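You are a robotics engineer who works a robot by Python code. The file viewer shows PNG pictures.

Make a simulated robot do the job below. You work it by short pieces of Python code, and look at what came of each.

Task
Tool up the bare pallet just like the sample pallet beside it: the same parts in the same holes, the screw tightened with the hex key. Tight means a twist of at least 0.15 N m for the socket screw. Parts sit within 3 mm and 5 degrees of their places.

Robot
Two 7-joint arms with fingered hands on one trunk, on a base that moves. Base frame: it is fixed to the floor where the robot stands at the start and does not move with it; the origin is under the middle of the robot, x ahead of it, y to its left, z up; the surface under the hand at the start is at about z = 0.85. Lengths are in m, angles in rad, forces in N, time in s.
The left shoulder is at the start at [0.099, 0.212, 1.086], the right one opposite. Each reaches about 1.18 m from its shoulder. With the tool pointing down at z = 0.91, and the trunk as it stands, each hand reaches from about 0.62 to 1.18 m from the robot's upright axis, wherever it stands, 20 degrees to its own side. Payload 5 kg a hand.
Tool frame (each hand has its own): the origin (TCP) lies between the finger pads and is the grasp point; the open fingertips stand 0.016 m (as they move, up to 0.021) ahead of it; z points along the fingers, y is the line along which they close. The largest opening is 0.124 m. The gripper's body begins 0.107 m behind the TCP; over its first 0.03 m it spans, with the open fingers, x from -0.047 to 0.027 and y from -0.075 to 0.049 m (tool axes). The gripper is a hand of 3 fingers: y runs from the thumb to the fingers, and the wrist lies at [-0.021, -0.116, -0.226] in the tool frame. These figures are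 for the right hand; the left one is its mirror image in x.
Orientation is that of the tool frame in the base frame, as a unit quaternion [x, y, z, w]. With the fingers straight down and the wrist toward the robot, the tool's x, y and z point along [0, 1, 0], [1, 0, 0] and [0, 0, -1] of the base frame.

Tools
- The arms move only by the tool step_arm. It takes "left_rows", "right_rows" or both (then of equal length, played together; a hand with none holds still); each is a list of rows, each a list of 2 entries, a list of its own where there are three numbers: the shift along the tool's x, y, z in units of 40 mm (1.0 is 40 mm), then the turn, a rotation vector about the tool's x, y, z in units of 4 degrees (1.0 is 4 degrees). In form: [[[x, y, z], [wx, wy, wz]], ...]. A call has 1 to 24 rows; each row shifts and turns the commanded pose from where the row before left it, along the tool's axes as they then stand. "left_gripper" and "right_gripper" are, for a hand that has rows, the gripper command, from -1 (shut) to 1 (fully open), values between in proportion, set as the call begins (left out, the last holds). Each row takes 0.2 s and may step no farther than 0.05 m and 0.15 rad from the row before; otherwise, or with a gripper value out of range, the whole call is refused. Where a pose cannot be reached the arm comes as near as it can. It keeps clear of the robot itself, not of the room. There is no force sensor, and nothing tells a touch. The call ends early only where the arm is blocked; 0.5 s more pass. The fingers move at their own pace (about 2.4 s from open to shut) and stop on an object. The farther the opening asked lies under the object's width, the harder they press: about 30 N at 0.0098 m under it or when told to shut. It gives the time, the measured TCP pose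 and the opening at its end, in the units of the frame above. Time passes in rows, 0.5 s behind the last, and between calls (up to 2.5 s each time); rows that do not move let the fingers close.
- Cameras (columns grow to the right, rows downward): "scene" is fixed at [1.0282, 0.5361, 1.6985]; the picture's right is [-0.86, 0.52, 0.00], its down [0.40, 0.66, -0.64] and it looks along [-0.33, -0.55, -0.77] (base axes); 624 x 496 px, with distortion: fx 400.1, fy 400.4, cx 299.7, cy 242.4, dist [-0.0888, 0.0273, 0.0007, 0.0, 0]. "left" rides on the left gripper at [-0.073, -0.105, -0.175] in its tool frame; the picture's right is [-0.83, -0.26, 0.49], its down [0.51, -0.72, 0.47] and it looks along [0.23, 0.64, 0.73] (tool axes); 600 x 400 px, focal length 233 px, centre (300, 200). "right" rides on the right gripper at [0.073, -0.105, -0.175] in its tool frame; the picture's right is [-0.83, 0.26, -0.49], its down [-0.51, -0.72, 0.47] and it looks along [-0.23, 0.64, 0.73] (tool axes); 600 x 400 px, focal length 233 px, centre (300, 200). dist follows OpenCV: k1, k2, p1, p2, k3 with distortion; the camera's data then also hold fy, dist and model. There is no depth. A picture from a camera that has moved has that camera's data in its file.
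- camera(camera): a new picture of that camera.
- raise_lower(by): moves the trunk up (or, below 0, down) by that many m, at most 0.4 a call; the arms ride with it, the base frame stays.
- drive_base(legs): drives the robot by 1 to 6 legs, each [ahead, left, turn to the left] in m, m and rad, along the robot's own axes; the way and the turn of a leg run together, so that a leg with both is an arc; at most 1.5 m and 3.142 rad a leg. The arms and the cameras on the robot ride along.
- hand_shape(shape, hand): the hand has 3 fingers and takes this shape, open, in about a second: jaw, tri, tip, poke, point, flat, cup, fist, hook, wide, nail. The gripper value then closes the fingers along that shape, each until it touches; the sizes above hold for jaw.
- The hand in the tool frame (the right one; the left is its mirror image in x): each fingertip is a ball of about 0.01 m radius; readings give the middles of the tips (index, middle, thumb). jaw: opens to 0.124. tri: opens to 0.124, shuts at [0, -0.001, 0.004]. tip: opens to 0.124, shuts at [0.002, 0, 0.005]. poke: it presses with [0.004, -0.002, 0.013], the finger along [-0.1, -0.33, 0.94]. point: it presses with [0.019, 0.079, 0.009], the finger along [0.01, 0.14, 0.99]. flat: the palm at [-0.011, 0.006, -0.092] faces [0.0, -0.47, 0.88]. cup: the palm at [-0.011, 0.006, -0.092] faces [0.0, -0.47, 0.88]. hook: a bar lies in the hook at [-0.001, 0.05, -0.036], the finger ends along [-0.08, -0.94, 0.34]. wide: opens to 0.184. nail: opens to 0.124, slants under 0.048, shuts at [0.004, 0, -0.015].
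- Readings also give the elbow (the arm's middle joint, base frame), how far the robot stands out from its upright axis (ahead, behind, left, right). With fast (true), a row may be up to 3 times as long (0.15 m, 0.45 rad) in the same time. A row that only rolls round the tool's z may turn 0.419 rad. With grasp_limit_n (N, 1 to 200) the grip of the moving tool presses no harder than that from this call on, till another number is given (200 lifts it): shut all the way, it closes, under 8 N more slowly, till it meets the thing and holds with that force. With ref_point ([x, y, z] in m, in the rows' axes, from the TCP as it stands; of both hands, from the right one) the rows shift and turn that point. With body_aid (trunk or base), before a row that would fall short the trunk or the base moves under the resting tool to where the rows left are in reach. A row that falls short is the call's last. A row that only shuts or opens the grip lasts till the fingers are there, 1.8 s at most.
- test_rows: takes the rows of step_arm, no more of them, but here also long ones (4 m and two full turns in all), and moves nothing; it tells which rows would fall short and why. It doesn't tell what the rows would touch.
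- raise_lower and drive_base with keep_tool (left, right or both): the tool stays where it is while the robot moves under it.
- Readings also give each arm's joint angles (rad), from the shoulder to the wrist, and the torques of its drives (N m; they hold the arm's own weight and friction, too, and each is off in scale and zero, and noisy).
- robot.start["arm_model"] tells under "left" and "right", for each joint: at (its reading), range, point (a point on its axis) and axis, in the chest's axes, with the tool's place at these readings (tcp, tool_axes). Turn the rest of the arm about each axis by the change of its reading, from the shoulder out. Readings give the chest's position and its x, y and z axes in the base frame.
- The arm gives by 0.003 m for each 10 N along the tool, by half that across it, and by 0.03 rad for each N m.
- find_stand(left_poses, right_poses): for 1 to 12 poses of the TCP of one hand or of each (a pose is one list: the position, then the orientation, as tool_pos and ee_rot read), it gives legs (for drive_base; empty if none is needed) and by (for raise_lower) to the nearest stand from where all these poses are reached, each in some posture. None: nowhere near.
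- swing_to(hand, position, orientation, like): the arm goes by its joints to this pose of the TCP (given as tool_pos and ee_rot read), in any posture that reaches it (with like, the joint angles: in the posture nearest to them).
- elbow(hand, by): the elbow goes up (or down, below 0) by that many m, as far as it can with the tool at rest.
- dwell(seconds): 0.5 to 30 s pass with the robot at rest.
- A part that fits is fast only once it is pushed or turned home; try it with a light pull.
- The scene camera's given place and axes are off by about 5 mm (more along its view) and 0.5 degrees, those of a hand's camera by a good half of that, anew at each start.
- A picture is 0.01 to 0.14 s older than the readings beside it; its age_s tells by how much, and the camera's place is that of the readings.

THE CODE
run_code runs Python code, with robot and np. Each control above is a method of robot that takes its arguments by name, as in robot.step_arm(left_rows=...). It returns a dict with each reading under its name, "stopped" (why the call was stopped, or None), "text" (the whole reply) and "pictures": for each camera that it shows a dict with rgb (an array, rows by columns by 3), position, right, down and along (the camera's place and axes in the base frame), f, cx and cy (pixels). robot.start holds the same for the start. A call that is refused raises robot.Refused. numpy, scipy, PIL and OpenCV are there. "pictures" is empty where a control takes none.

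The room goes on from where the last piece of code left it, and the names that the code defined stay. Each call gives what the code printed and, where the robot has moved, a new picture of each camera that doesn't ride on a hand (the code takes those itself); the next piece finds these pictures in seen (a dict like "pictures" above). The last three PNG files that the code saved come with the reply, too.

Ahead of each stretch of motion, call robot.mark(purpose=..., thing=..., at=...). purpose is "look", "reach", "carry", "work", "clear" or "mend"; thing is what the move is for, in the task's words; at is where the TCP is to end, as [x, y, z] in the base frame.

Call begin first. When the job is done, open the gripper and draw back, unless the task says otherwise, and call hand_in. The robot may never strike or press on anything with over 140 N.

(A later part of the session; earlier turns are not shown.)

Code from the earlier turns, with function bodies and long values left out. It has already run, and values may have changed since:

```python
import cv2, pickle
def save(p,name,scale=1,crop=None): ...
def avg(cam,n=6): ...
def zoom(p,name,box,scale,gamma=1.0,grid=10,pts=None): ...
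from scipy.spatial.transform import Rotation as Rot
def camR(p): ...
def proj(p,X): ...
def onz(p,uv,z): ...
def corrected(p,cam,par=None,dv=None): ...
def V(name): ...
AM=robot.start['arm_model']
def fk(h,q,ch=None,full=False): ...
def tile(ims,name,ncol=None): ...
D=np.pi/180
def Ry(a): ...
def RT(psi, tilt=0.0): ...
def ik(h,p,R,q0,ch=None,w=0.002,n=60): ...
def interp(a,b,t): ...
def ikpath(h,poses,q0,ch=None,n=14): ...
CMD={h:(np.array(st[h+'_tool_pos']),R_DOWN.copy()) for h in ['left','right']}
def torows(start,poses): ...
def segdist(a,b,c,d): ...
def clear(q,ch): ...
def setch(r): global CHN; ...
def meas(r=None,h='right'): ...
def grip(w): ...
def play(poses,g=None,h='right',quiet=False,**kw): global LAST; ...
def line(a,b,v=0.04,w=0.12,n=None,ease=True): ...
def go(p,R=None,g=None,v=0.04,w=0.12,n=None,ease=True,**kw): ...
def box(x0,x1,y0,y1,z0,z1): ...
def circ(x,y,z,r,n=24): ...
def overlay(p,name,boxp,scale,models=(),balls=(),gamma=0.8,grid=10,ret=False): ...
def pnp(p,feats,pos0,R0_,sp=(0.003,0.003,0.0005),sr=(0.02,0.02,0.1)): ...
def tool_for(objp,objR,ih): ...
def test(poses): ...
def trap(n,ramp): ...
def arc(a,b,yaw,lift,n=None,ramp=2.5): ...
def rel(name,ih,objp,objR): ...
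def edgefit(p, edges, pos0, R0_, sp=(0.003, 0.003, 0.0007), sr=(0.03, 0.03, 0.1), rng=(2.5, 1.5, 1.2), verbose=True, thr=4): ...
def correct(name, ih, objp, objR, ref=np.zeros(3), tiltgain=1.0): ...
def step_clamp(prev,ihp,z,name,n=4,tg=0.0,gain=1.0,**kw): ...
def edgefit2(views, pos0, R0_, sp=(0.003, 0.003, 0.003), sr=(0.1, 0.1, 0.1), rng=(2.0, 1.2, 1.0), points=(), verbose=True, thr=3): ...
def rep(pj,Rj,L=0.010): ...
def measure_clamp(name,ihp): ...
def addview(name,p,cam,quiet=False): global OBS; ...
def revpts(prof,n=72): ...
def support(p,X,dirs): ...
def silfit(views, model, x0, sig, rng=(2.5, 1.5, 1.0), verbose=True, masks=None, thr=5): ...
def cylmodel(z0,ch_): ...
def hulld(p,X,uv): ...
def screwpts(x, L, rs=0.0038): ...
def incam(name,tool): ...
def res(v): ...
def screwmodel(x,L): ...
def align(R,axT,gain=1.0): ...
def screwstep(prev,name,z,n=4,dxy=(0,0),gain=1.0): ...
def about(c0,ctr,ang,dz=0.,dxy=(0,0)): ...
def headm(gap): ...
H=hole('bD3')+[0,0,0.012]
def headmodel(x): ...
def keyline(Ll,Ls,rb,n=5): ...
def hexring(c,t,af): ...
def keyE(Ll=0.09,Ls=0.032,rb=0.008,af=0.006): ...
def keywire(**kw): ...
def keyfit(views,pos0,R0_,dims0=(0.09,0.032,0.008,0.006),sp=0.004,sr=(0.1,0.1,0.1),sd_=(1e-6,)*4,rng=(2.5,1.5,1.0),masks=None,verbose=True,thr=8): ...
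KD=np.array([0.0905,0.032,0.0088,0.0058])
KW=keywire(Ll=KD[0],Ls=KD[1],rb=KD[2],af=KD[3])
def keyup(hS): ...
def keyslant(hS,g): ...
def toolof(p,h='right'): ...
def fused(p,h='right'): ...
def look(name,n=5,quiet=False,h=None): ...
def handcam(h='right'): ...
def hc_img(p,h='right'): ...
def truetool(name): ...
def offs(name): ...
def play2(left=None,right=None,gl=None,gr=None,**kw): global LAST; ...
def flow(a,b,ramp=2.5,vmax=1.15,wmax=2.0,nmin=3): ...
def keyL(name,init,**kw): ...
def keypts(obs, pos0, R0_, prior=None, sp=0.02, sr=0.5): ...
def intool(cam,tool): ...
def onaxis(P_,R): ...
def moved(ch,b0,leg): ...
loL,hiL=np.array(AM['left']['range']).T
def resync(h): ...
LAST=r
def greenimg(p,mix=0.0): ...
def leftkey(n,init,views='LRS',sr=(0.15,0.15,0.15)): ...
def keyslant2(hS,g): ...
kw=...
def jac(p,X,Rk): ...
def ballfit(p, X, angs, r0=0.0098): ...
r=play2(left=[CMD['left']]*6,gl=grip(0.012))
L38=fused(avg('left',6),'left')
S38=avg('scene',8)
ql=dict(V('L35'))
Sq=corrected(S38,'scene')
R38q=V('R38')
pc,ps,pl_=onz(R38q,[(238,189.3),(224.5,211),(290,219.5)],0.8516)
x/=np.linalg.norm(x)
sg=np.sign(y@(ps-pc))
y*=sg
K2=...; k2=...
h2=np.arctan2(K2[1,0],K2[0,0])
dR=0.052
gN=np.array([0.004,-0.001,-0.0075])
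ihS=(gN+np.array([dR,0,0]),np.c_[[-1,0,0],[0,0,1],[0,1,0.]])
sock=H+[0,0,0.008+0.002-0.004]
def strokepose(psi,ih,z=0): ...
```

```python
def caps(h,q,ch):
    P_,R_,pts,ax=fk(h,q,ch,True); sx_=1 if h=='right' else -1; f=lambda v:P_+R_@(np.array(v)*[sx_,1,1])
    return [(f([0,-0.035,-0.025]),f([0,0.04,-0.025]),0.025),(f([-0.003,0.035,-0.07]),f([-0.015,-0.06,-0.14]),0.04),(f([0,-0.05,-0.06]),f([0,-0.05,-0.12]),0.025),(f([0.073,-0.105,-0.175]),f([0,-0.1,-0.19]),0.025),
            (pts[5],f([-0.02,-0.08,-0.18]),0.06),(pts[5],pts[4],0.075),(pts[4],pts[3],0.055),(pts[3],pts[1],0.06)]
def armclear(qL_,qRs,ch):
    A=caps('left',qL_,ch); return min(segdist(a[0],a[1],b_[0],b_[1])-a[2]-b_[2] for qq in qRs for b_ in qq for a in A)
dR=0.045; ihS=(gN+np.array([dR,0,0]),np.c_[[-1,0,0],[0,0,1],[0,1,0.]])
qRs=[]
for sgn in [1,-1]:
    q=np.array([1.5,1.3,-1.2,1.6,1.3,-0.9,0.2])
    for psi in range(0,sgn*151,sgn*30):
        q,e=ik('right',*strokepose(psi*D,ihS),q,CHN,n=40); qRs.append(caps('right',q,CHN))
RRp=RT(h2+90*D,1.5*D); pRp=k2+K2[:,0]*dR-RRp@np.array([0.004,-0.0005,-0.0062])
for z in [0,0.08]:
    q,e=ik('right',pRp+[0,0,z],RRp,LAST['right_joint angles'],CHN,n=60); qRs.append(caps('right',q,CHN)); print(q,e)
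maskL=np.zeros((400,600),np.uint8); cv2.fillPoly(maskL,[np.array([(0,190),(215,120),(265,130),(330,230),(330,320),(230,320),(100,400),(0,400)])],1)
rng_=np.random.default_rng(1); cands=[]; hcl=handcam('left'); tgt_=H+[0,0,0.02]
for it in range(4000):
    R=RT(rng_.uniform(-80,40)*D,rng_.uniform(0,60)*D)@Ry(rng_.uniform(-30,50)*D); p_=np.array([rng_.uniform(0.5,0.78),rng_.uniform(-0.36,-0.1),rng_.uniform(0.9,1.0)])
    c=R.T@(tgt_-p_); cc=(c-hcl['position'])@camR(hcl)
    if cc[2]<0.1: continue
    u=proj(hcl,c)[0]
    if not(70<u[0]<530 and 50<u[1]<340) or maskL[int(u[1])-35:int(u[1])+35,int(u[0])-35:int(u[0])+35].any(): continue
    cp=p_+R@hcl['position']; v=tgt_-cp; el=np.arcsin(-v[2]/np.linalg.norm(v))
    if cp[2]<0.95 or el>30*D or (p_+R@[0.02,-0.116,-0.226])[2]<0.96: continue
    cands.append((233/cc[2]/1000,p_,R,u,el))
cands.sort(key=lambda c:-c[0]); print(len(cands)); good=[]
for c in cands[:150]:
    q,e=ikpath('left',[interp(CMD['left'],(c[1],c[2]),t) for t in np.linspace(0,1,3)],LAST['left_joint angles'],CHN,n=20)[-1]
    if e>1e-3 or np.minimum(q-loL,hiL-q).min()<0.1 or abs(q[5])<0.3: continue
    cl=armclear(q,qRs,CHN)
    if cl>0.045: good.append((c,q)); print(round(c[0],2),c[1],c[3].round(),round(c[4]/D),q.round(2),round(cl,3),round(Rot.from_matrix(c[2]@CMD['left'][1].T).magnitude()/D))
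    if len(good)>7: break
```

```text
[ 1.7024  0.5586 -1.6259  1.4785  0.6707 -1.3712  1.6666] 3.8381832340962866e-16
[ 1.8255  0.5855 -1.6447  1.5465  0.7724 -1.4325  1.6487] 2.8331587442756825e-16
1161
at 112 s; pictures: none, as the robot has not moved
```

```python
import time; t0=time.time(); good=[]; why={'ik':0,'lim':0,'cl':0}
def handcaps(p_,R):
    f=lambda v:p_+R@(np.array(v)*[-1,1,1]); w=f([-0.021,-0.116,-0.226])
    return [(f([0,-0.035,-0.025]),f([0,0.04,-0.025]),0.025),(f([-0.003,0.035,-0.07]),f([-0.015,-0.06,-0.14]),0.04),(w,w+1e-4,0.075)]
RP=np.array([a[0]+(a[1]-a[0])*t for qq in qRs for a in qq for t in np.linspace(0,1,8)]); RR_=np.array([a[2] for qq in qRs for a in qq for t in range(8)])
def clr(A): return min((np.linalg.norm(RP-(a[0]+(a[1]-a[0])*t),axis=1)-RR_).min()-a[2] for a in A for t in np.linspace(0,1,6))
for c in cands:
    if clr(handcaps(c[1],c[2]))<0.04: why['cl']+=1; continue
    q,e=ik('left',c[1],c[2],np.array([1.0,0.3,-1.2,1.8,0.3,-0.9,1.8]),CHN,n=35)
    if e>1e-3: why['ik']+=1; continue
    if np.minimum(q-loL,hiL-q).min()<0.08 or abs(q[5])<0.3: why['lim']+=1; continue
    cl=clr(caps('left',q,CHN))
    if cl>0.04: good.append((c,q)); print(round(c[0],2),c[1],c[3].round(),round(c[4]/D),q.round(2),round(cl,3),round(Rot.from_matrix(c[2]@CMD['left'][1].T).magnitude()/D))
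    if len(good)>9 or time.time()-t0>60: break
print(why)
```

```text
0.76 [ 0.5903 -0.2188  0.9104] [468.  72.] 12 [ 0.8  -0.14 -1.26  1.83 -0.97 -1.87  1.06] 0.047 74
0.74 [ 0.5317 -0.2389  0.9092] [526. 143.] 12 [ 0.49 -0.29 -1.2   1.72 -1.42 -1.76  1.44] 0.084 53
0.74 [ 0.5828 -0.1886  0.9367] [474.  58.] 12 [ 0.76 -0.12 -1.24  1.93 -1.04 -1.86  0.84] 0.043 82
0.72 [ 0.5702 -0.1806  0.9156] [483.  66.] 14 [ 0.75 -0.07 -1.22  2.01 -0.89 -1.89  1.06] 0.056 70
0.71 [ 0.6402 -0.1494  0.9311] [523. 148.] 22 [ 0.98  0.22 -1.2   2.17 -0.34 -1.77  1.58] 0.044 50
0.7 [ 0.5965 -0.2059  0.9019] [474. 104.] 14 [ 0.86  0.01 -1.29  1.97 -0.74 -1.82  1.33] 0.06 61
0.69 [ 0.6417 -0.1607  0.9185] [503. 143.] 6 [ 0.87  0.22 -1.35  2.03 -1.   -1.53  1.37] 0.06 69
0.66 [ 0.5714 -0.2051  0.9336] [489. 139.] 23 [ 0.81 -0.05 -1.18  2.07 -0.63 -1.92  1.47] 0.044 47
0.66 [ 0.6025 -0.2278  0.9171] [449. 132.] 6 [ 0.87 -0.01 -1.39  1.86 -1.03 -1.7   1.18] 0.048 76
0.65 [ 0.5789 -0.133   0.9656] [513. 109.] 11 [ 0.75  0.09 -1.31  2.15 -1.1  -1.72  0.94] 0.081 78
{'ik': 1, 'lim': 1, 'cl': 436}
at 112 s; pictures: none, as the robot has not moved
```

```python
import inspect
print(ihS, RRp, pRp, sock, KD, KW)
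for g_ in good: print(np.round(g_[0][0],3) if np.ndim(g_[0][0])==0 else g_[0][0], g_[0][1].round(3), np.round(g_[0][3]), np.round(g_[0][4],2), np.round(g_[1],2))
ps=avg('scene',4); save(ps,'s.png',2)
tile([avg('left',2)['rgb'].astype(np.uint8),avg('right',2)['rgb'].astype(np.uint8)],'lr.png')
```

```text
(array([ 0.049 , -0.001 , -0.0075]), array([[-1.,  0.,  0.],
       [ 0.,  0.,  1.],
       [ 0.,  1.,  0.]])) [[ 0.7043  0.7096  0.0186]
 [ 0.7099 -0.7041 -0.0184]
 [ 0.      0.0262 -0.9997]] [ 0.9237 -0.2056  0.8452] [ 0.7819 -0.4791  0.8952] [0.0905 0.032  0.0088 0.0058] [[[ 0.0905 -0.0033  0.    ]
  [ 0.0088 -0.0033  0.    ]]

 [[ 0.0905 -0.0017  0.0029]
  [ 0.0088 -0.0017  0.0029]]

 [[ 0.0905  0.0017  0.0029]
  [ 0.0088  0.0017  0.0029]]

 [[ 0.0905  0.0033  0.    ]
  [ 0.0088  0.0033  0.    ]]

 [[ 0.0905  0.0017 -0.0029]
  [ 0.0088  0.0017 -0.0029]]

 [[ 0.0905 -0.0017 -0.0029]
  [ 0.0088 -0.0017 -0.0029]]

 [[ 0.0088 -0.0033  0.    ]
  [ 0.0042 -0.0024  0.    ]]

 [[ 0.0088 -0.0017  0.0029]
  [ 0.0048 -0.0009  0.0029]]

 [[ 0.0088  0.0017  0.0029]
  [ 0.0061  0.0022  0.0029]]

 [[ 0.0088  0.0033  0.    ]
  [ 0.0067  0.0038  0.    ]]

 [[ 0.0088  0.0017 -0.0029]
  [ 0.0061  0.0022 -0.0029]]

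 [[ 0.0088 -0.0017 -0.0029]
  [ 0.0048 -0.0009 -0.0029]]

 [[ 0.0042 -0.0024  0.    ]
  [ 0.0002  0.0002  0.    ]]

 [[ 0.0048 -0.0009  0.0029]
  [ 0.0014  0.0014  0.0029]]

 [[ 0.0061  0.0022  0.0029]
  [ 0.0038  0.0038  0.0029]]

 [[ 0.0067  0.0038  0.    ]
  [ 0.0049  0.0049  0.    ]]

 [[ 0.0061  0.0022 -0.0029]
  [ 0.0038  0.0038 -0.0029]]

 [[ 0.0048 -0.0009 -0.0029]
  [ 0.0014  0.0014 -0.0029]]

 [[ 0.0002  0.0002  0.    ]
  [-0.0024  0.0042  0.    ]]

 [[ 0.0014  0.0014  0.0029]
  [-0.0009  0.0048  0.0029]]

 [[ 0.0038  0.0038  0.0029]
  [ 0.0022  0.0061  0.0029]]

 [[ 0.0049  0.0049  0.    ]
  [ 0.0038  0.0067  0.    ]]

 [[ 0.0038  0.0038 -0.0029]
  [ 0.0022  0.0061 -0.0029]]

 [[ 0.0014  0.0014 -0.0029]
  [-0.0009  0.0048 -0.0029]]

 [[-0.0024  0.0042  0.    ]
  [-0.0033  0.0088  0.    ]]

 [[-0.0009  0.0048  0.0029]
  [-0.0017  0.0088  0.0029]]

 [[ 0.0022  0.0061  0.0029]
  [ 0.0017  0.0088  0.0029]]

 [[ 0.0038  0.0067  0.    ]
  [ 0.0033  0.0088  0.    ]]

 [[ 0.0022  0.0061 -0.0029]
  [ 0.0017  0.0088 -0.0029]]

 [[-0.0009  0.0048 -0.0029]
  [-0.0017  0.0088 -0.0029]]

 [[-0.0033  0.0088  0.    ]
  [-0.0033  0.032   0.    ]]

 [[-0.0017  0.0088  0.0029]
  [-0.0017  0.032   0.0029]]

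 [[ 0.0017  0.0088  0.0029]
  [ 0.0017  0.032   0.0029]]

 [[ 0.0033  0.0088  0.    ]
  [ 0.0033  0.032   0.    ]]

 [[ 0.0017  0.0088 -0.0029]
  [ 0.0017  0.032  -0.0029]]

 [[-0.0017  0.0088 -0.0029]
  [-0.0017  0.032  -0.0029]]

 [[ 0.0905 -0.0033  0.    ]
  [ 0.0905 -0.0017  0.0029]]

 [[ 0.0905 -0.0017  0.0029]
  [ 0.0905  0.0017  0.0029]]

 [[ 0.0905  0.0017  0.0029]
  [ 0.0905  0.0033  0.    ]]

 [[ 0.0905  0.0033  0.    ]
  [ 0.0905  0.0017 -0.0029]]

 [[ 0.0905  0.0017 -0.0029]
  [ 0.0905 -0.0017 -0.0029]]

 [[ 0.0905 -0.0017 -0.0029]
  [ 0.0905 -0.0033  0.    ]]

 [[-0.0033  0.032   0.    ]
  [-0.0017  0.032   0.0029]]

 [[-0.0017  0.032   0.0029]
  [ 0.0017  0.032   0.0029]]

 [[ 0.0017  0.032   0.0029]
  [ 0.0033  0.032   0.    ]]

 [[ 0.0033  0.032   0.    ]
  [ 0.0017  0.032  -0.0029]]

 [[ 0.0017  0.032  -0.0029]
  [-0.0017  0.032  -0.0029]]

 [[-0.0017  0.032  -0.0029]
  [-0.0033  0.032   0.    ]]]
0.76 [ 0.59  -0.219  0.91 ] [468.  72.] 0.2 [ 0.8  -0.14 -1.26  1.83 -0.97 -1.87  1.06]
0.739 [ 0.532 -0.239  0.909] [526. 143.] 0.2 [ 0.49 -0.29 -1.2   1.72 -1.42 -1.76  1.44]
0.736 [ 0.583 -0.189  0.937] [474.  58.] 0.21 [ 0.76 -0.12 -1.24  1.93 -1.04 -1.86  0.84]
0.715 [ 0.57  -0.181  0.916] [483.  66.] 0.25 [ 0.75 -0.07 -1.22  2.01 -0.89 -1.89  1.06]
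0.706 [ 0.64  -0.149  0.931] [523. 148.] 0.39 [ 0.98  0.22 -1.2   2.17 -0.34 -1.77  1.58]
0.703 [ 0.597 -0.206  0.902] [474. 104.] 0.25 [ 0.86  0.01 -1.29  1.97 -0.74 -1.82  1.33]
0.688 [ 0.642 -0.161  0.919] [503. 143.] 0.1 [ 0.87  0.22 -1.35  2.03 -1.   -1.53  1.37]
0.664 [ 0.571 -0.205  0.934] [489. 139.] 0.41 [ 0.81 -0.05 -1.18  2.07 -0.63 -1.92  1.47]
0.656 [ 0.603 -0.228  0.917] [449. 132.] 0.11 [ 0.87 -0.01 -1.39  1.86 -1.03 -1.7   1.18]
0.65 [ 0.579 -0.133  0.966] [513. 109.] 0.19 [ 0.75  0.09 -1.31  2.15 -1.1  -1.72  0.94]
at 112 s; pictures: s.png, lr.png
```

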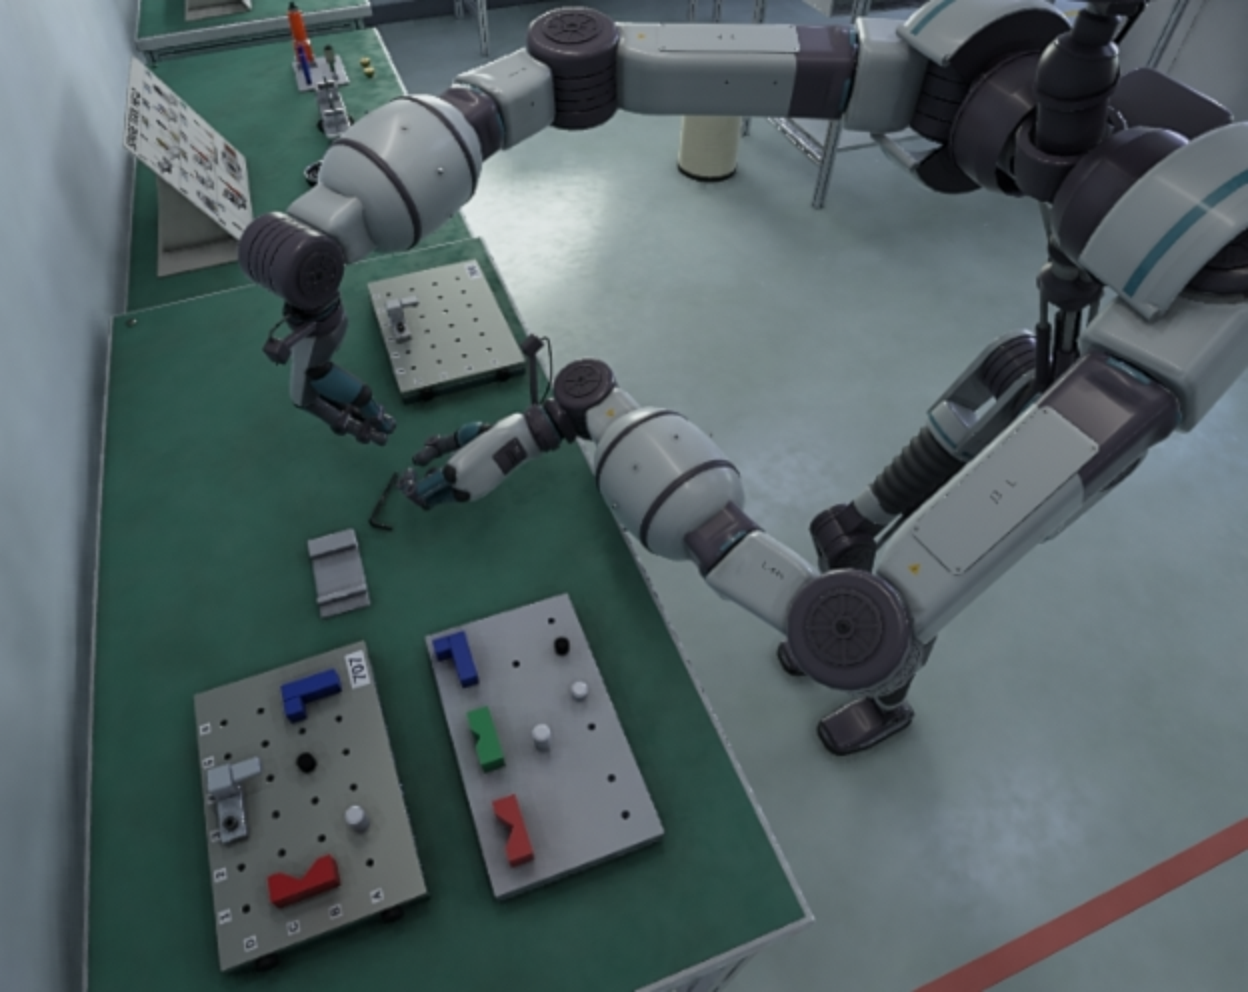

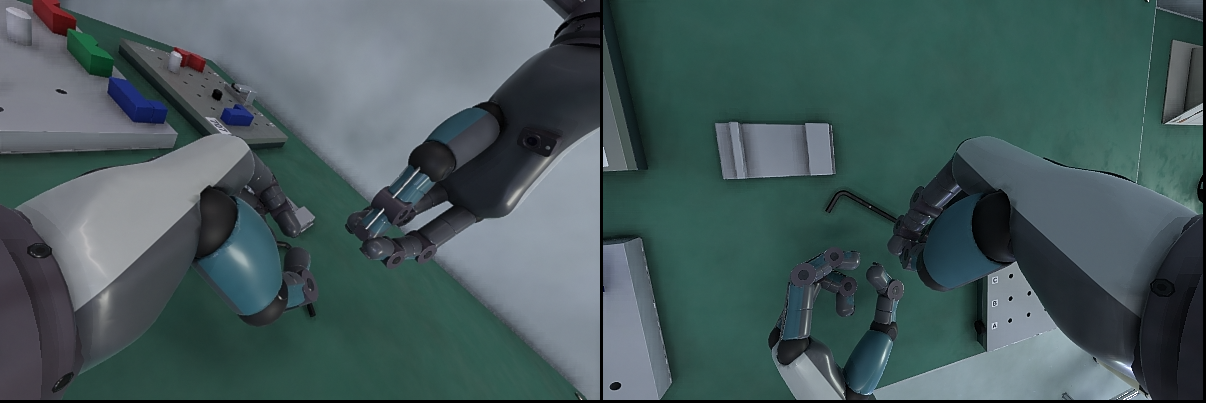

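```python
qL=np.array(LAST['left_joint angles']); qR=np.array(LAST['right_joint angles'])
print(CMD['left'][0],CMD['left'][1].round(2)); print(CMD['right'][0],CMD['right'][1].round(2))
def segd(a,b,c,d):
    t=np.linspace(0,1,12)[:,None]; A=a+(b-a)*t; B=c+(d-c)*t
    return np.linalg.norm(A[:,None]-B[None],axis=2).min()
def armgap(ql,qr): return min(segd(a,b,c,d)-r1-r2 for a,b,r1 in caps('left',ql,CHN) for c,d,r2 in caps('right',qr,CHN))
for i in (0,1,2,4,5,7):
    (res,pos,R,px,el),q=good[i]
    path=arc(CMD['left'],(pos,R),0,0.04)
    o=ikpath('left',path,qL,CHN)
    lo,hi=np.array(AM['left']['range']).T
    print(i,len(path),'err',max(e for _,e in o).round(4),'q',o[-1][0].round(2),'margin',min(np.minimum(q_-lo,hi-q_).min() for q_,_ in o).round(2),'minz',[round(min(min(a[2],b[2])-r for a,b,r in caps('left',q_,CHN)),3) for q_,_ in o][::3],'gap',[round(armgap(q_,qR),3) for q_,_ in o][::3])
    hc=handcam('left'); cp=pos+R@hc['position']; print('   cam',cp.round(3),'dist',np.linalg.norm(cp-sock).round(3),'az',np.degrees(np.arctan2(*(cp-sock)[[1,0]])).round(0),'R',R.round(2).tolist())
    print('  ',robot.test_rows(left_rows=torows(CMD['left'],path))['text'][:300])
```

```text
[ 0.8873 -0.1755  0.9116] [[-0.26  0.71  0.65]
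 [ 0.33  0.7  -0.63]
 [-0.91  0.05 -0.42]]
[ 0.9009 -0.2099  0.9692] [[ 0.71  0.51 -0.49]
 [ 0.7  -0.61  0.38]
 [-0.11 -0.61 -0.79]]
0 11 err 0.0017 q [ 0.89 -0.11 -1.33  1.83 -0.87 -1.96  1.12] margin 0.0 minz [np.float64(0.897), np.float64(0.897), np.float64(0.88), np.float64(0.828)] gap [np.float64(0.041), np.float64(0.053), np.float64(0.115), np.float64(0.109)]
   cam [ 0.412 -0.314  0.993] dist 0.417 az 156.0 R [[-0.07, 0.83, 0.55], [0.99, 0.02, 0.11], [0.08, 0.56, -0.83]]
   every row is in reach
left fingertips at the last pose, as now bent (base frame): [[0.596, -0.225, 0.931], [0.554, -0.212, 0.956], [0.567, -0.224, 0.914]]
1 10 err 0.0 q [ 0.61 -0.25 -1.28  1.72 -1.32 -1.88  1.46] margin 0.01 minz [np.float64(0.895), np.float64(0.875), np.float64(0.819), np.float64(0.782)] gap [np.float64(0.041), np.float64(0.086), np.float64(0.114), np.float64(0.148)]
   cam [ 0.365 -0.348  0.999] dist 0.449 az 163.0 R [[-0.3, 0.68, 0.67], [0.91, 0.41, -0.01], [-0.28, 0.61, -0.74]]
   every row is in reach
left fingertips at the last pose, as now bent (base frame): [[0.534, -0.237, 0.931], [0.486, -0.228, 0.945], [0.51, -0.248, 0.911]]
2 12 err 0.0026 q [ 0.83 -0.1  -1.29  1.93 -0.98 -1.93  0.88] margin 0.0 minz [np.float64(0.897), np.float64(0.901), np.float64(0.889), np.float64(0.832)] gap [np.float64(0.041), np.float64(0.049), np.float64(0.118), np.float64(0.089)]
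   cam [ 0.398 -0.285  1.003] dist 0.443 az 153.0 R [[-0.03, 0.82, 0.58], [0.98, -0.1, 0.19], [0.21, 0.57, -0.8]]
   every row is in reach
left fingertips at the last pose, as now bent (base frame): [[0.588, -0.198, 0.956], [0.546, -0.186, 0.983], [0.559, -0.193, 0.939]]
4 8 err 0.0 q [ 1.13  0.27 -1.33  2.17 -0.23 -1.82  1.74] margin 0.19 minz [np.float64(0.899), np.float64(0.909), np.float64(0.889)] gap [np.float64(0.04), np.float64(0.078), np.float64(0.155)]
   cam [ 0.485 -0.169  1.084] dist 0.469 az 134.0 R [[-0.03, 0.94, 0.33], [0.92, 0.16, -0.36], [-0.4, 0.29, -0.87]]
   every row is in reach
left fingertips at the last pose, as now bent (base frame): [[0.651, -0.147, 0.95], [0.617, -0.117, 0.975], [0.619, -0.149, 0.942]]
5 10 err 0.0 q [ 0.97  0.03 -1.38  1.97 -0.65 -1.9   1.43] margin 0.09 minz [np.float64(0.897), np.float64(0.892), np.float64(0.868), np.float64(0.824)] gap [np.float64(0.041), np.float64(0.062), np.float64(0.134), np.float64(0.127)]
   cam [ 0.419 -0.263  1.015] dist 0.439 az 149.0 R [[-0.01, 0.87, 0.5], [0.99, 0.09, -0.14], [-0.16, 0.49, -0.86]]
   every row is in reach
left fingertips at the last pose, as now bent (base frame): [[0.603, -0.208, 0.923], [0.564, -0.185, 0.947], [0.574, -0.208, 0.908]]
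7 10 err 0.0 q [ 0.92 -0.01 -1.26  2.07 -0.52 -1.99  1.59] margin 0.01 minz [np.float64(0.897), np.float64(0.888), np.float64(0.856), np.float64(0.815)] gap [np.float64(0.041), np.float64(0.069), np.float64(0.103), np.float64(0.077)]
   cam [ 0.428 -0.248  1.092] dist 0.467 az 147.0 R [[-0.17, 0.92, 0.34], [0.91, 0.28, -0.31], [-0.38, 0.26, -0.89]]
   every row is in reach
left fingertips at the last pose, as now bent (base frame): [[0.582, -0.201, 0.952], [0.546, -0.177, 0.978], [0.55, -0.208, 0.945]]
at 112 s; pictures: scene
```

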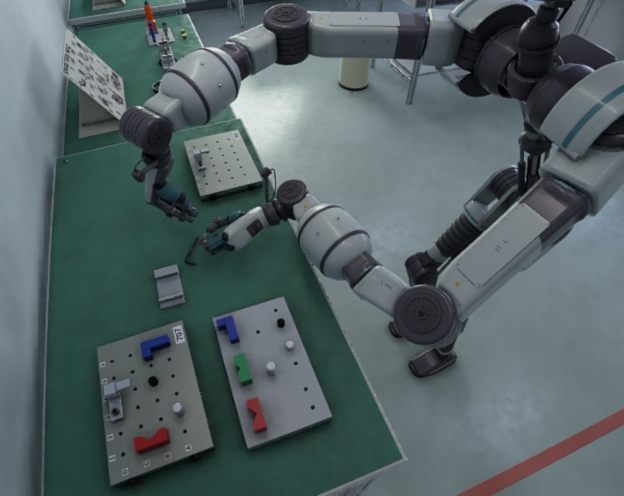

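```python
(res,posO,RO,px,el),qO=good[4]
pathO=arc(CMD['left'],(posO,RO),0,0.03); qO=ikpath('left',pathO,qL,CHN)[-1][0]
preR=(pRp+[0,0,0.035],RRp)
pth=arc(CMD['right'],preR,0,0.0)+line(preR,(pRp,RRp))
o=ikpath('right',pth,qR,CHN); lo,hi=np.array(AM['right']['range']).T
print(lo,hi)
for (q_,e),(p_,R_) in zip(o,pth): print(p_.round(3),q_.round(2),round(e,4),round(armgap(qO,q_),3))
qP=o[-1][0]
a_=(pRp+[0,0,0.08],RRp); b_=strokepose(80*D,ihS,0.03)
pth=line((pRp,RRp),a_)+arc(a_,b_,125*D,0)+[strokepose(x*D,ihS) for x in range(80,-150,-10)]
o=ikpath('right',pth,qP,CHN)
for (q_,e),(p_,R_) in zip(o,pth): print(p_.round(3),round(np.degrees(np.arctan2(R_[1,1],R_[0,1]))),q_.round(2),round(e,4),round(armgap(qO,q_),3))
```

```text
[-1.1519 -0.4014 -2.5656  0.0349 -2.8623 -2.0071 -3.002 ] [2.9671 2.5656 2.5656 2.5133 2.8623 2.0071 3.002 ]
[ 0.902 -0.21   0.964] [ 1.96  0.49 -1.72  1.12  1.57 -1.52  1.21] 0.0 0.156
[ 0.905 -0.209  0.952] [ 1.96  0.51 -1.73  1.2   1.48 -1.46  1.28] 0.0 0.159
[ 0.91  -0.208  0.934] [ 1.95  0.53 -1.75  1.3   1.34 -1.39  1.39] 0.0 0.163
[ 0.915 -0.207  0.916] [ 1.94  0.55 -1.78  1.39  1.17 -1.34  1.51] 0.0 0.143
[ 0.919 -0.206  0.898] [ 1.91  0.56 -1.8   1.46  0.99 -1.32  1.63] 0.0 0.108
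[ 0.922 -0.206  0.885] [ 1.88  0.56 -1.81  1.5   0.86 -1.32  1.71] 0.0 0.082
[ 0.924 -0.206  0.88 ] [ 1.86  0.56 -1.79  1.51  0.79 -1.34  1.73] 0.0 0.07
[ 0.924 -0.206  0.863] [ 1.82  0.56 -1.77  1.5   0.76 -1.33  1.73] 0.0 0.059
[ 0.924 -0.206  0.845] [ 1.78  0.55 -1.75  1.48  0.73 -1.32  1.72] 0.0 0.048
[ 0.924 -0.206  0.866] -45 [ 1.79  0.56 -1.71  1.5   0.74 -1.36  1.7 ] 0.0 0.059
[ 0.924 -0.206  0.905] -45 [ 1.82  0.58 -1.68  1.53  0.77 -1.4   1.67] 0.0 0.082
[ 0.924 -0.206  0.925] -45 [ 1.83  0.59 -1.65  1.55  0.78 -1.43  1.65] 0.0 0.095
[ 0.922 -0.211  0.926] -42 [ 1.82  0.61 -1.64  1.56  0.77 -1.4   1.61] 0.0 0.096
[ 0.918 -0.224  0.927] -37 [ 1.82  0.65 -1.63  1.59  0.77 -1.33  1.51] 0.0 0.1
[ 0.911 -0.243  0.928] -28 [ 1.81  0.72 -1.62  1.61  0.78 -1.22  1.36] 0.0 0.109
[ 0.905 -0.261  0.93 ] -20 [ 1.8   0.78 -1.6   1.62  0.82 -1.11  1.19] 0.0 0.123
[ 0.899 -0.28   0.932] -12 [ 1.79  0.83 -1.59  1.62  0.9  -1.    0.99] 0.0 0.137
[ 0.893 -0.299  0.933] -3 [ 1.79  0.88 -1.58  1.6   1.   -0.9   0.76] 0.0 0.138
[ 0.886 -0.318  0.935] 5 [ 1.78  0.91 -1.56  1.57  1.15 -0.83  0.5 ] 0.0 0.149
[ 0.88  -0.337  0.937] 13 [ 1.77  0.94 -1.54  1.52  1.33 -0.79  0.21] 0.0 0.168
[ 0.874 -0.356  0.938] 22 [ 1.75  0.95 -1.5   1.47  1.52 -0.79 -0.1 ] 0.0 0.193
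[ 0.868 -0.374  0.94 ] 30 [ 1.73  0.95 -1.45  1.4   1.68 -0.85 -0.4 ] 0.0 0.22
[ 0.861 -0.393  0.942] 39 [ 1.7   0.95 -1.39  1.32  1.81 -0.94 -0.66] 0.0 0.218
[ 0.855 -0.412  0.943] 47 [ 1.68  0.93 -1.33  1.23  1.9  -1.05 -0.89] 0.0 0.215
[ 0.849 -0.431  0.945] 55 [ 1.66  0.9  -1.29  1.14  1.95 -1.18 -1.09] 0.0 0.21
[ 0.843 -0.45   0.946] 64 [ 1.66  0.87 -1.25  1.03  1.98 -1.31 -1.27] 0.0 0.205
[ 0.836 -0.469  0.948] 72 [ 1.68  0.82 -1.23  0.92  1.98 -1.45 -1.45] 0.0 0.198
[ 0.832 -0.481  0.949] 78 [ 1.69  0.79 -1.22  0.83  1.97 -1.54 -1.57] 0.0 0.193
[ 0.83  -0.487  0.95 ] 80 [ 1.69  0.78 -1.21  0.8   1.96 -1.58 -1.62] 0.0 0.19
[ 0.83  -0.487  0.92 ] 80 [ 1.66  0.76 -1.2   0.77  1.95 -1.56 -1.66] 0.0 0.185
[ 0.828 -0.495  0.92 ] 70 [ 1.62  0.82 -1.17  0.86  1.95 -1.45 -1.49] 0.0 0.196
[ 0.825 -0.503  0.92 ] 60 [ 1.58  0.88 -1.15  0.96  1.93 -1.33 -1.32] 0.0 0.206
[ 0.82 -0.51  0.92] 50 [ 1.55  0.94 -1.13  1.06  1.89 -1.21 -1.14] 0.0 0.215
[ 0.814 -0.516  0.92 ] 40 [ 1.52  1.   -1.13  1.16  1.84 -1.1  -0.94] 0.0 0.223
[ 0.807 -0.521  0.92 ] 30 [ 1.5   1.06 -1.14  1.25  1.76 -0.99 -0.72] 0.0 0.23
[ 0.8   -0.525  0.92 ] 20 [ 1.49  1.11 -1.17  1.34  1.65 -0.9  -0.46] 0.0 0.236
[ 0.791 -0.527  0.92 ] 10 [ 1.49  1.15 -1.2   1.43  1.5  -0.84 -0.18] 0.0 0.239
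[ 0.783 -0.528  0.92 ] 0 [ 1.49  1.18 -1.22  1.51  1.32 -0.82  0.13] 0.0 0.242
[ 0.774 -0.528  0.92 ] -10 [ 1.49  1.2  -1.23  1.58  1.15 -0.86  0.43] 0.0 0.244
[ 0.766 -0.525  0.92 ] -20 [ 1.48  1.21 -1.23  1.64  0.99 -0.93  0.71] 0.0 0.245
[ 0.758 -0.522  0.92 ] -30 [ 1.47  1.21 -1.22  1.69  0.87 -1.04  0.95] 0.0 0.244
[ 0.751 -0.517  0.92 ] -40 [ 1.46  1.2  -1.22  1.73  0.79 -1.16  1.15] 0.0 0.233
[ 0.745 -0.511  0.92 ] -50 [ 1.46  1.17 -1.21  1.76  0.73 -1.3   1.34] 0.0 0.217
[ 0.74  -0.504  0.92 ] -60 [ 1.46  1.14 -1.21  1.77  0.7  -1.44  1.5 ] 0.0 0.203
[ 0.736 -0.497  0.92 ] -70 [ 1.47  1.1  -1.21  1.76  0.69 -1.57  1.66] 0.0 0.193
[ 0.734 -0.489  0.92 ] -80 [ 1.48  1.05 -1.22  1.74  0.7  -1.7   1.81] 0.0 0.186
[ 0.733 -0.48   0.92 ] -90 [ 1.5   1.01 -1.22  1.71  0.73 -1.82  1.96] 0.0 0.179
[ 0.733 -0.472  0.92 ] -100 [ 1.52  0.96 -1.24  1.67  0.77 -1.92  2.11] 0.0 0.175
[ 0.735 -0.463  0.92 ] -110 [ 1.54  0.91 -1.25  1.61  0.83 -2.    2.26] 0.0 0.177
[ 0.739 -0.455  0.92 ] -120 [ 1.63  0.88 -1.36  1.54  0.96 -2.01  2.45] 0.0092 0.184
[ 0.744 -0.448  0.92 ] -130 [ 1.73  0.84 -1.49  1.46  1.12 -2.01  2.63] 0.0086 0.195
[ 0.75  -0.442  0.92 ] -140 [ 1.8   0.8  -1.59  1.38  1.27 -2.01  2.79] 0.005 0.198
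at 112 s; pictures: none, as the robot has not moved
```

```python
robot.mark(purpose='clear',thing='hex key',at=[float(x) for x in posO])
r=play2(left=pathO)
robot.mark(purpose='reach',thing='hex key',at=[float(x) for x in pRp])
r=robot.hand_shape(shape='nail',hand='right'); LAST=r; print(r['stopped'],r['right_grip_width'])
preR=(pRp+[0,0,0.024],RRp)
pth=[interp(CMD['right'],preR,v) for v in trap(10,3)]
r=play(pth,g=grip(0.016))
p=look('R39'); pl=look('L39')
save(p,'r.png',2); save(pl,'l.png',2)
```

```text
left t 114.0 pos [ 0.64   -0.15    0.9312] err mm [-0.2 -0.6  0.1] rot err [-0.002  -0.0067 -0.0068] w 0.0122
  q [1.426, 0.3, -1.593, 2.169, -0.016, -1.847, 2.054] tau [37.81, -1.13, 13.87, 6.22, -2.05, 0.35, 0.69] tips [[-0.0045, 0.0158, -0.0136], [0.0129, -0.0047, -0.0577], [-0.0022, -0.0172, -0.0159]]
None 0.1118
t 117.8 pos [ 0.9238 -0.205   0.8685] err mm [ 0.1  0.6 -0.7] rot err [-0.0017 -0.0006  0.001 ] w 0.0156
  q [1.944, 0.529, -1.946, 1.506, 0.859, -1.255, 1.805] tau [47.27, 0.11, 19.64, -0.57, -1.03, -0.1, -0.09] tips [[0.006, 0.0146, -0.0158], [-0.0128, -0.0043, -0.058], [0.0033, -0.0183, -0.0167]]
R39 0  r None
code15:21: RuntimeWarning: divide by zero encountered in divide
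  k=np.clip((bg-g)/(bg-lo_)-0.25,0,0.5)*(d<ro+(0.002 if it<2 else 0))
code15:21: RuntimeWarning: invalid value encountered in divide
  k=np.clip((bg-g)/(bg-lo_)-0.25,0,0.5)*(d<ro+(0.002 if it<2 else 0))
L39 11 bA1 bA2 bB1 bB2 bB3 bC1 bC2 bC3 bC4 bD1 bD2 r 0.0037
at 118 s; pictures: scene, r.png, l.png
```

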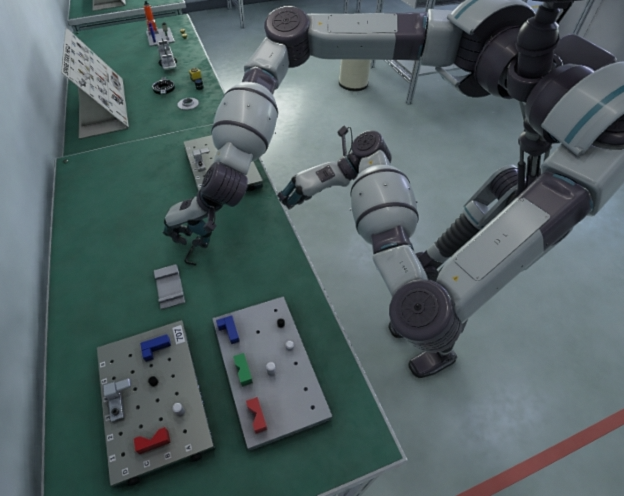

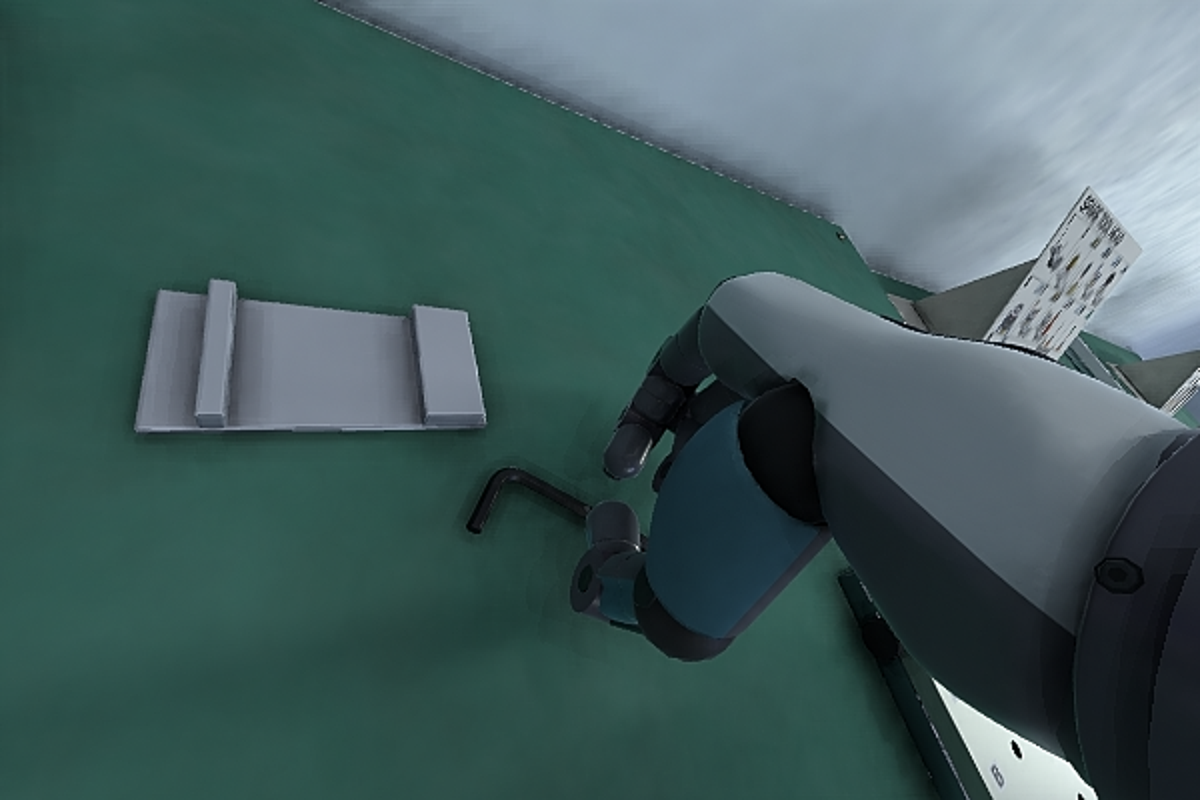

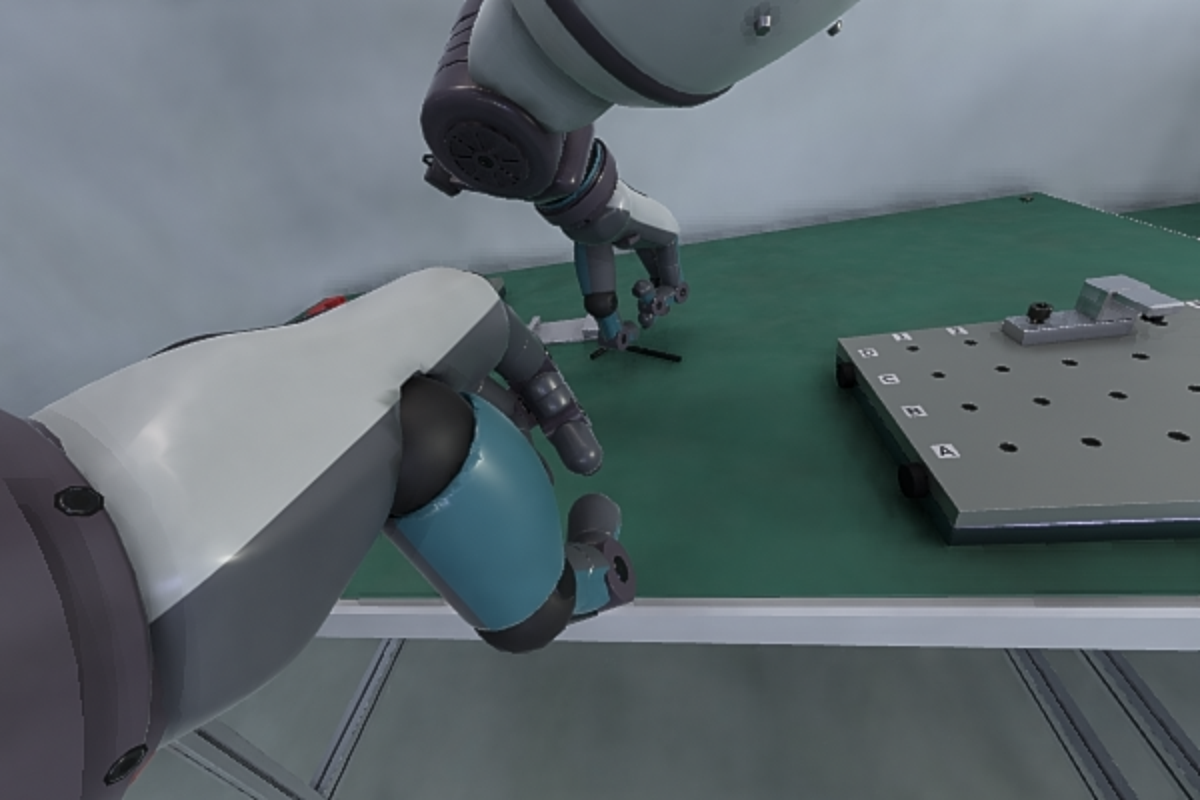

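```python
p=V('R39')
kp,kR,_=keyfit([greenimg(p)],k2,K2,dims0=KD,sp=np.array([0.004,0.004,0.0003]),sr=(0.002,0.002,0.1),rng=(3,2,1.2),masks=[lambda q,c:c[:,0]<0.04])
tp,tR=truetool('R39'); print('tool',tp, (tp-CMD['right'][0])*1000)
print('corner in tool',tR.T@(kp-tp),'L dir',tR.T@kR[:,0],'pt at dR',tR.T@(kp+kR[:,0]*0.045-tp))
print('pt at dR rel pick', RRp.T@(kp+kR[:,0]*0.045-(pRp+tp-CMD['right'][0])))
overlay(p,'o.png',[220,200,350,320],8,models=[(KW,kp,kR)],gamma=0.6)
zoom(V('L39'),'l.png',[490,130,600,190],12,0.8)
```

```text
 d mm [ 0.33 -0.56 -0.04] deg [ 0.01  0.01 -0.2 ] dims [90.5 32.   8.8  5.8] sd [0.19 0.25 0.3 ] [0.12 0.12 0.46] [(71, 0.21)]
tool [ 0.9235 -0.2051  0.8692] [-0.1554  0.5055 -0.0599]
corner in tool [ 0.0484 -0.0001  0.0178] L dir [-1.      0.0024 -0.0014] pt at dR [0.0034 0.0001 0.0177]
pt at dR rel pick [ 0.0034  0.0007 -0.0063]
at 118 s; pictures: o.png, l.png
```

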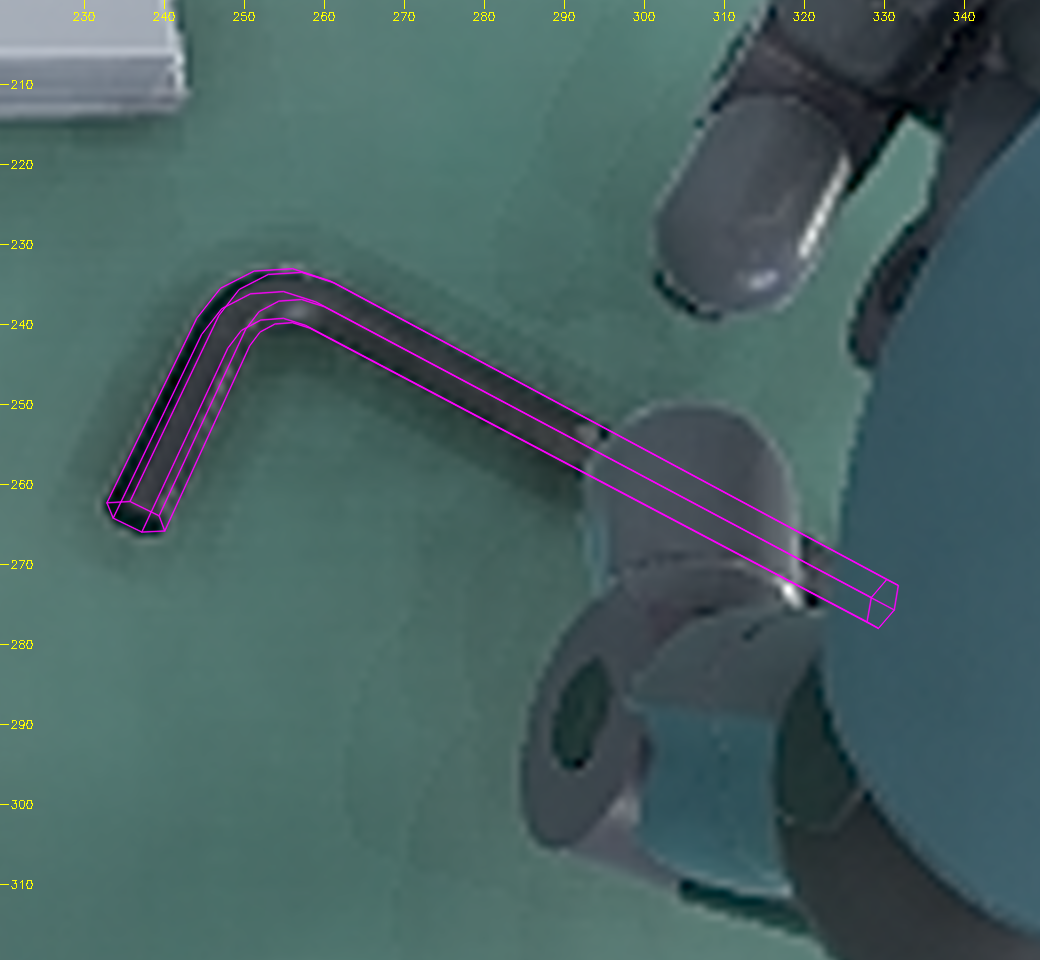

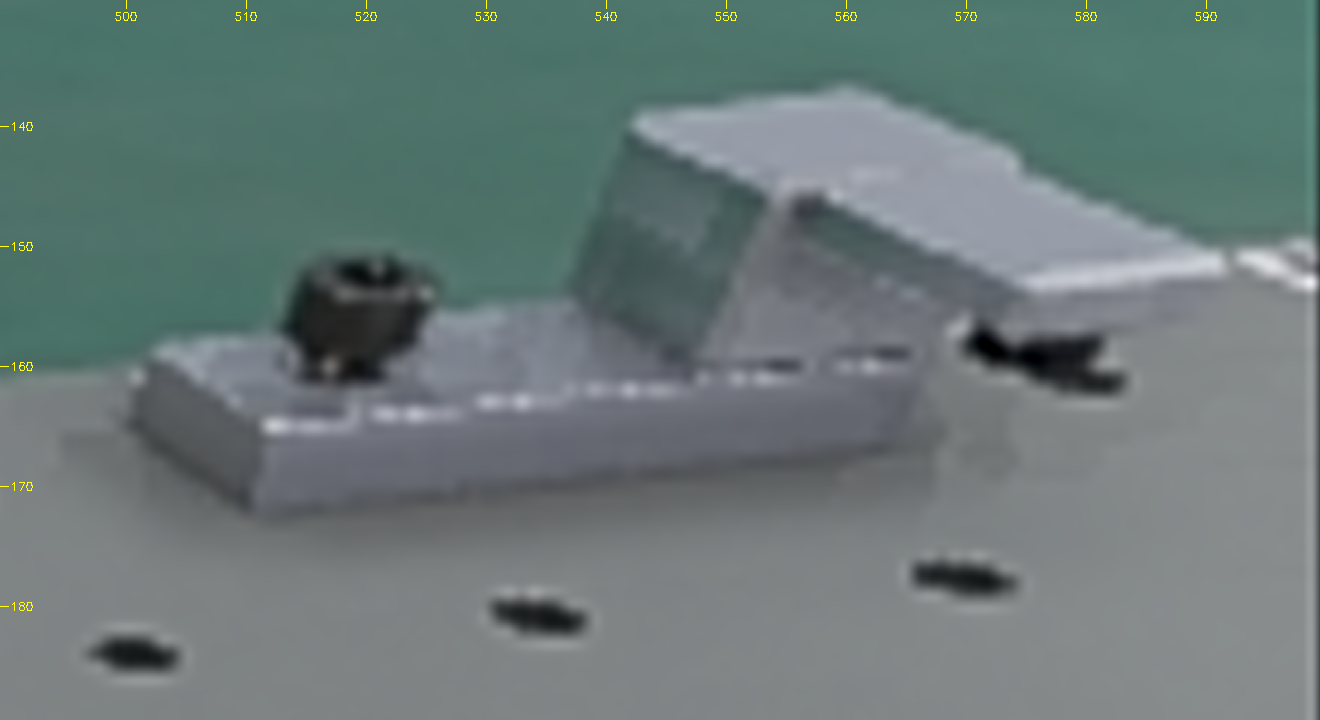

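```python
k2,K2=kp,kR
pk=pRp+RRp@[0,0.0015,0]+[0,0,-0.004]
tau0=np.array(LAST['right_joint torques'])
r=play(line(CMD['right'],(pk+[0,0,0.006],RRp),n=3)+line((pk+[0,0,0.006],RRp),(pk,RRp),n=2,ease=False))
print('dtau',(np.array(r['right_joint torques'])-tau0).round(2))
p=look('R40',quiet=True); p=V('R40')
kp,kR,_=keyfit([greenimg(p)],k2,K2,dims0=KD,sp=np.array([0.004,0.004,0.0003]),sr=(0.002,0.002,0.1),rng=(3,2,1.2),masks=[lambda q,c:c[:,0]<0.03])
tp,tR=truetool('R40'); print('tool',tp, (tp-CMD['right'][0])*1000)
print('corner in tool',tR.T@(kp-tp),'L dir',tR.T@kR[:,0],'pt at dR',tR.T@(kp+kR[:,0]*0.045-tp))
overlay(p,'o.png',[220,180,350,300],8,models=[(KW,kp,kR)],gamma=0.6)
zoom(avg('left',4),'l.png',[280,140,360,195],12,0.7)
```

```text
t 119.0 pos [ 0.9231 -0.2058  0.8445] err mm [-1.6  0.9  3.2] rot err [ 0.0017 -0.0036  0.0011] w 0.0162
  q [1.915, 0.517, -1.962, 1.477, 0.836, -1.227, 1.822] tau [41.92, 0.08, 16.69, -0.26, -0.52, 0.1, -0.17] tips [[0.0052, 0.0181, -0.0148], [-0.0129, -0.004, -0.0564], [0.0031, -0.0184, -0.0174]]
dtau [-5.35 -0.03 -2.95  0.31  0.51  0.2  -0.08]
 d mm [-0.03  0.24 -0.05] deg [ 0.01  0.01 -0.42] dims [90.5 32.   8.8  5.8] sd [0.23 0.28 0.31] [0.12 0.12 0.62] [(59, 0.25)]
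tool [ 0.9234 -0.2062  0.8451] [-1.3607  0.4829  3.8155]
corner in tool [ 0.0493 -0.0004 -0.0063] L dir [-0.9999  0.0112 -0.0039] pt at dR [ 0.0043  0.0001 -0.0064]
at 119 s; pictures: scene, o.png, l.png
```

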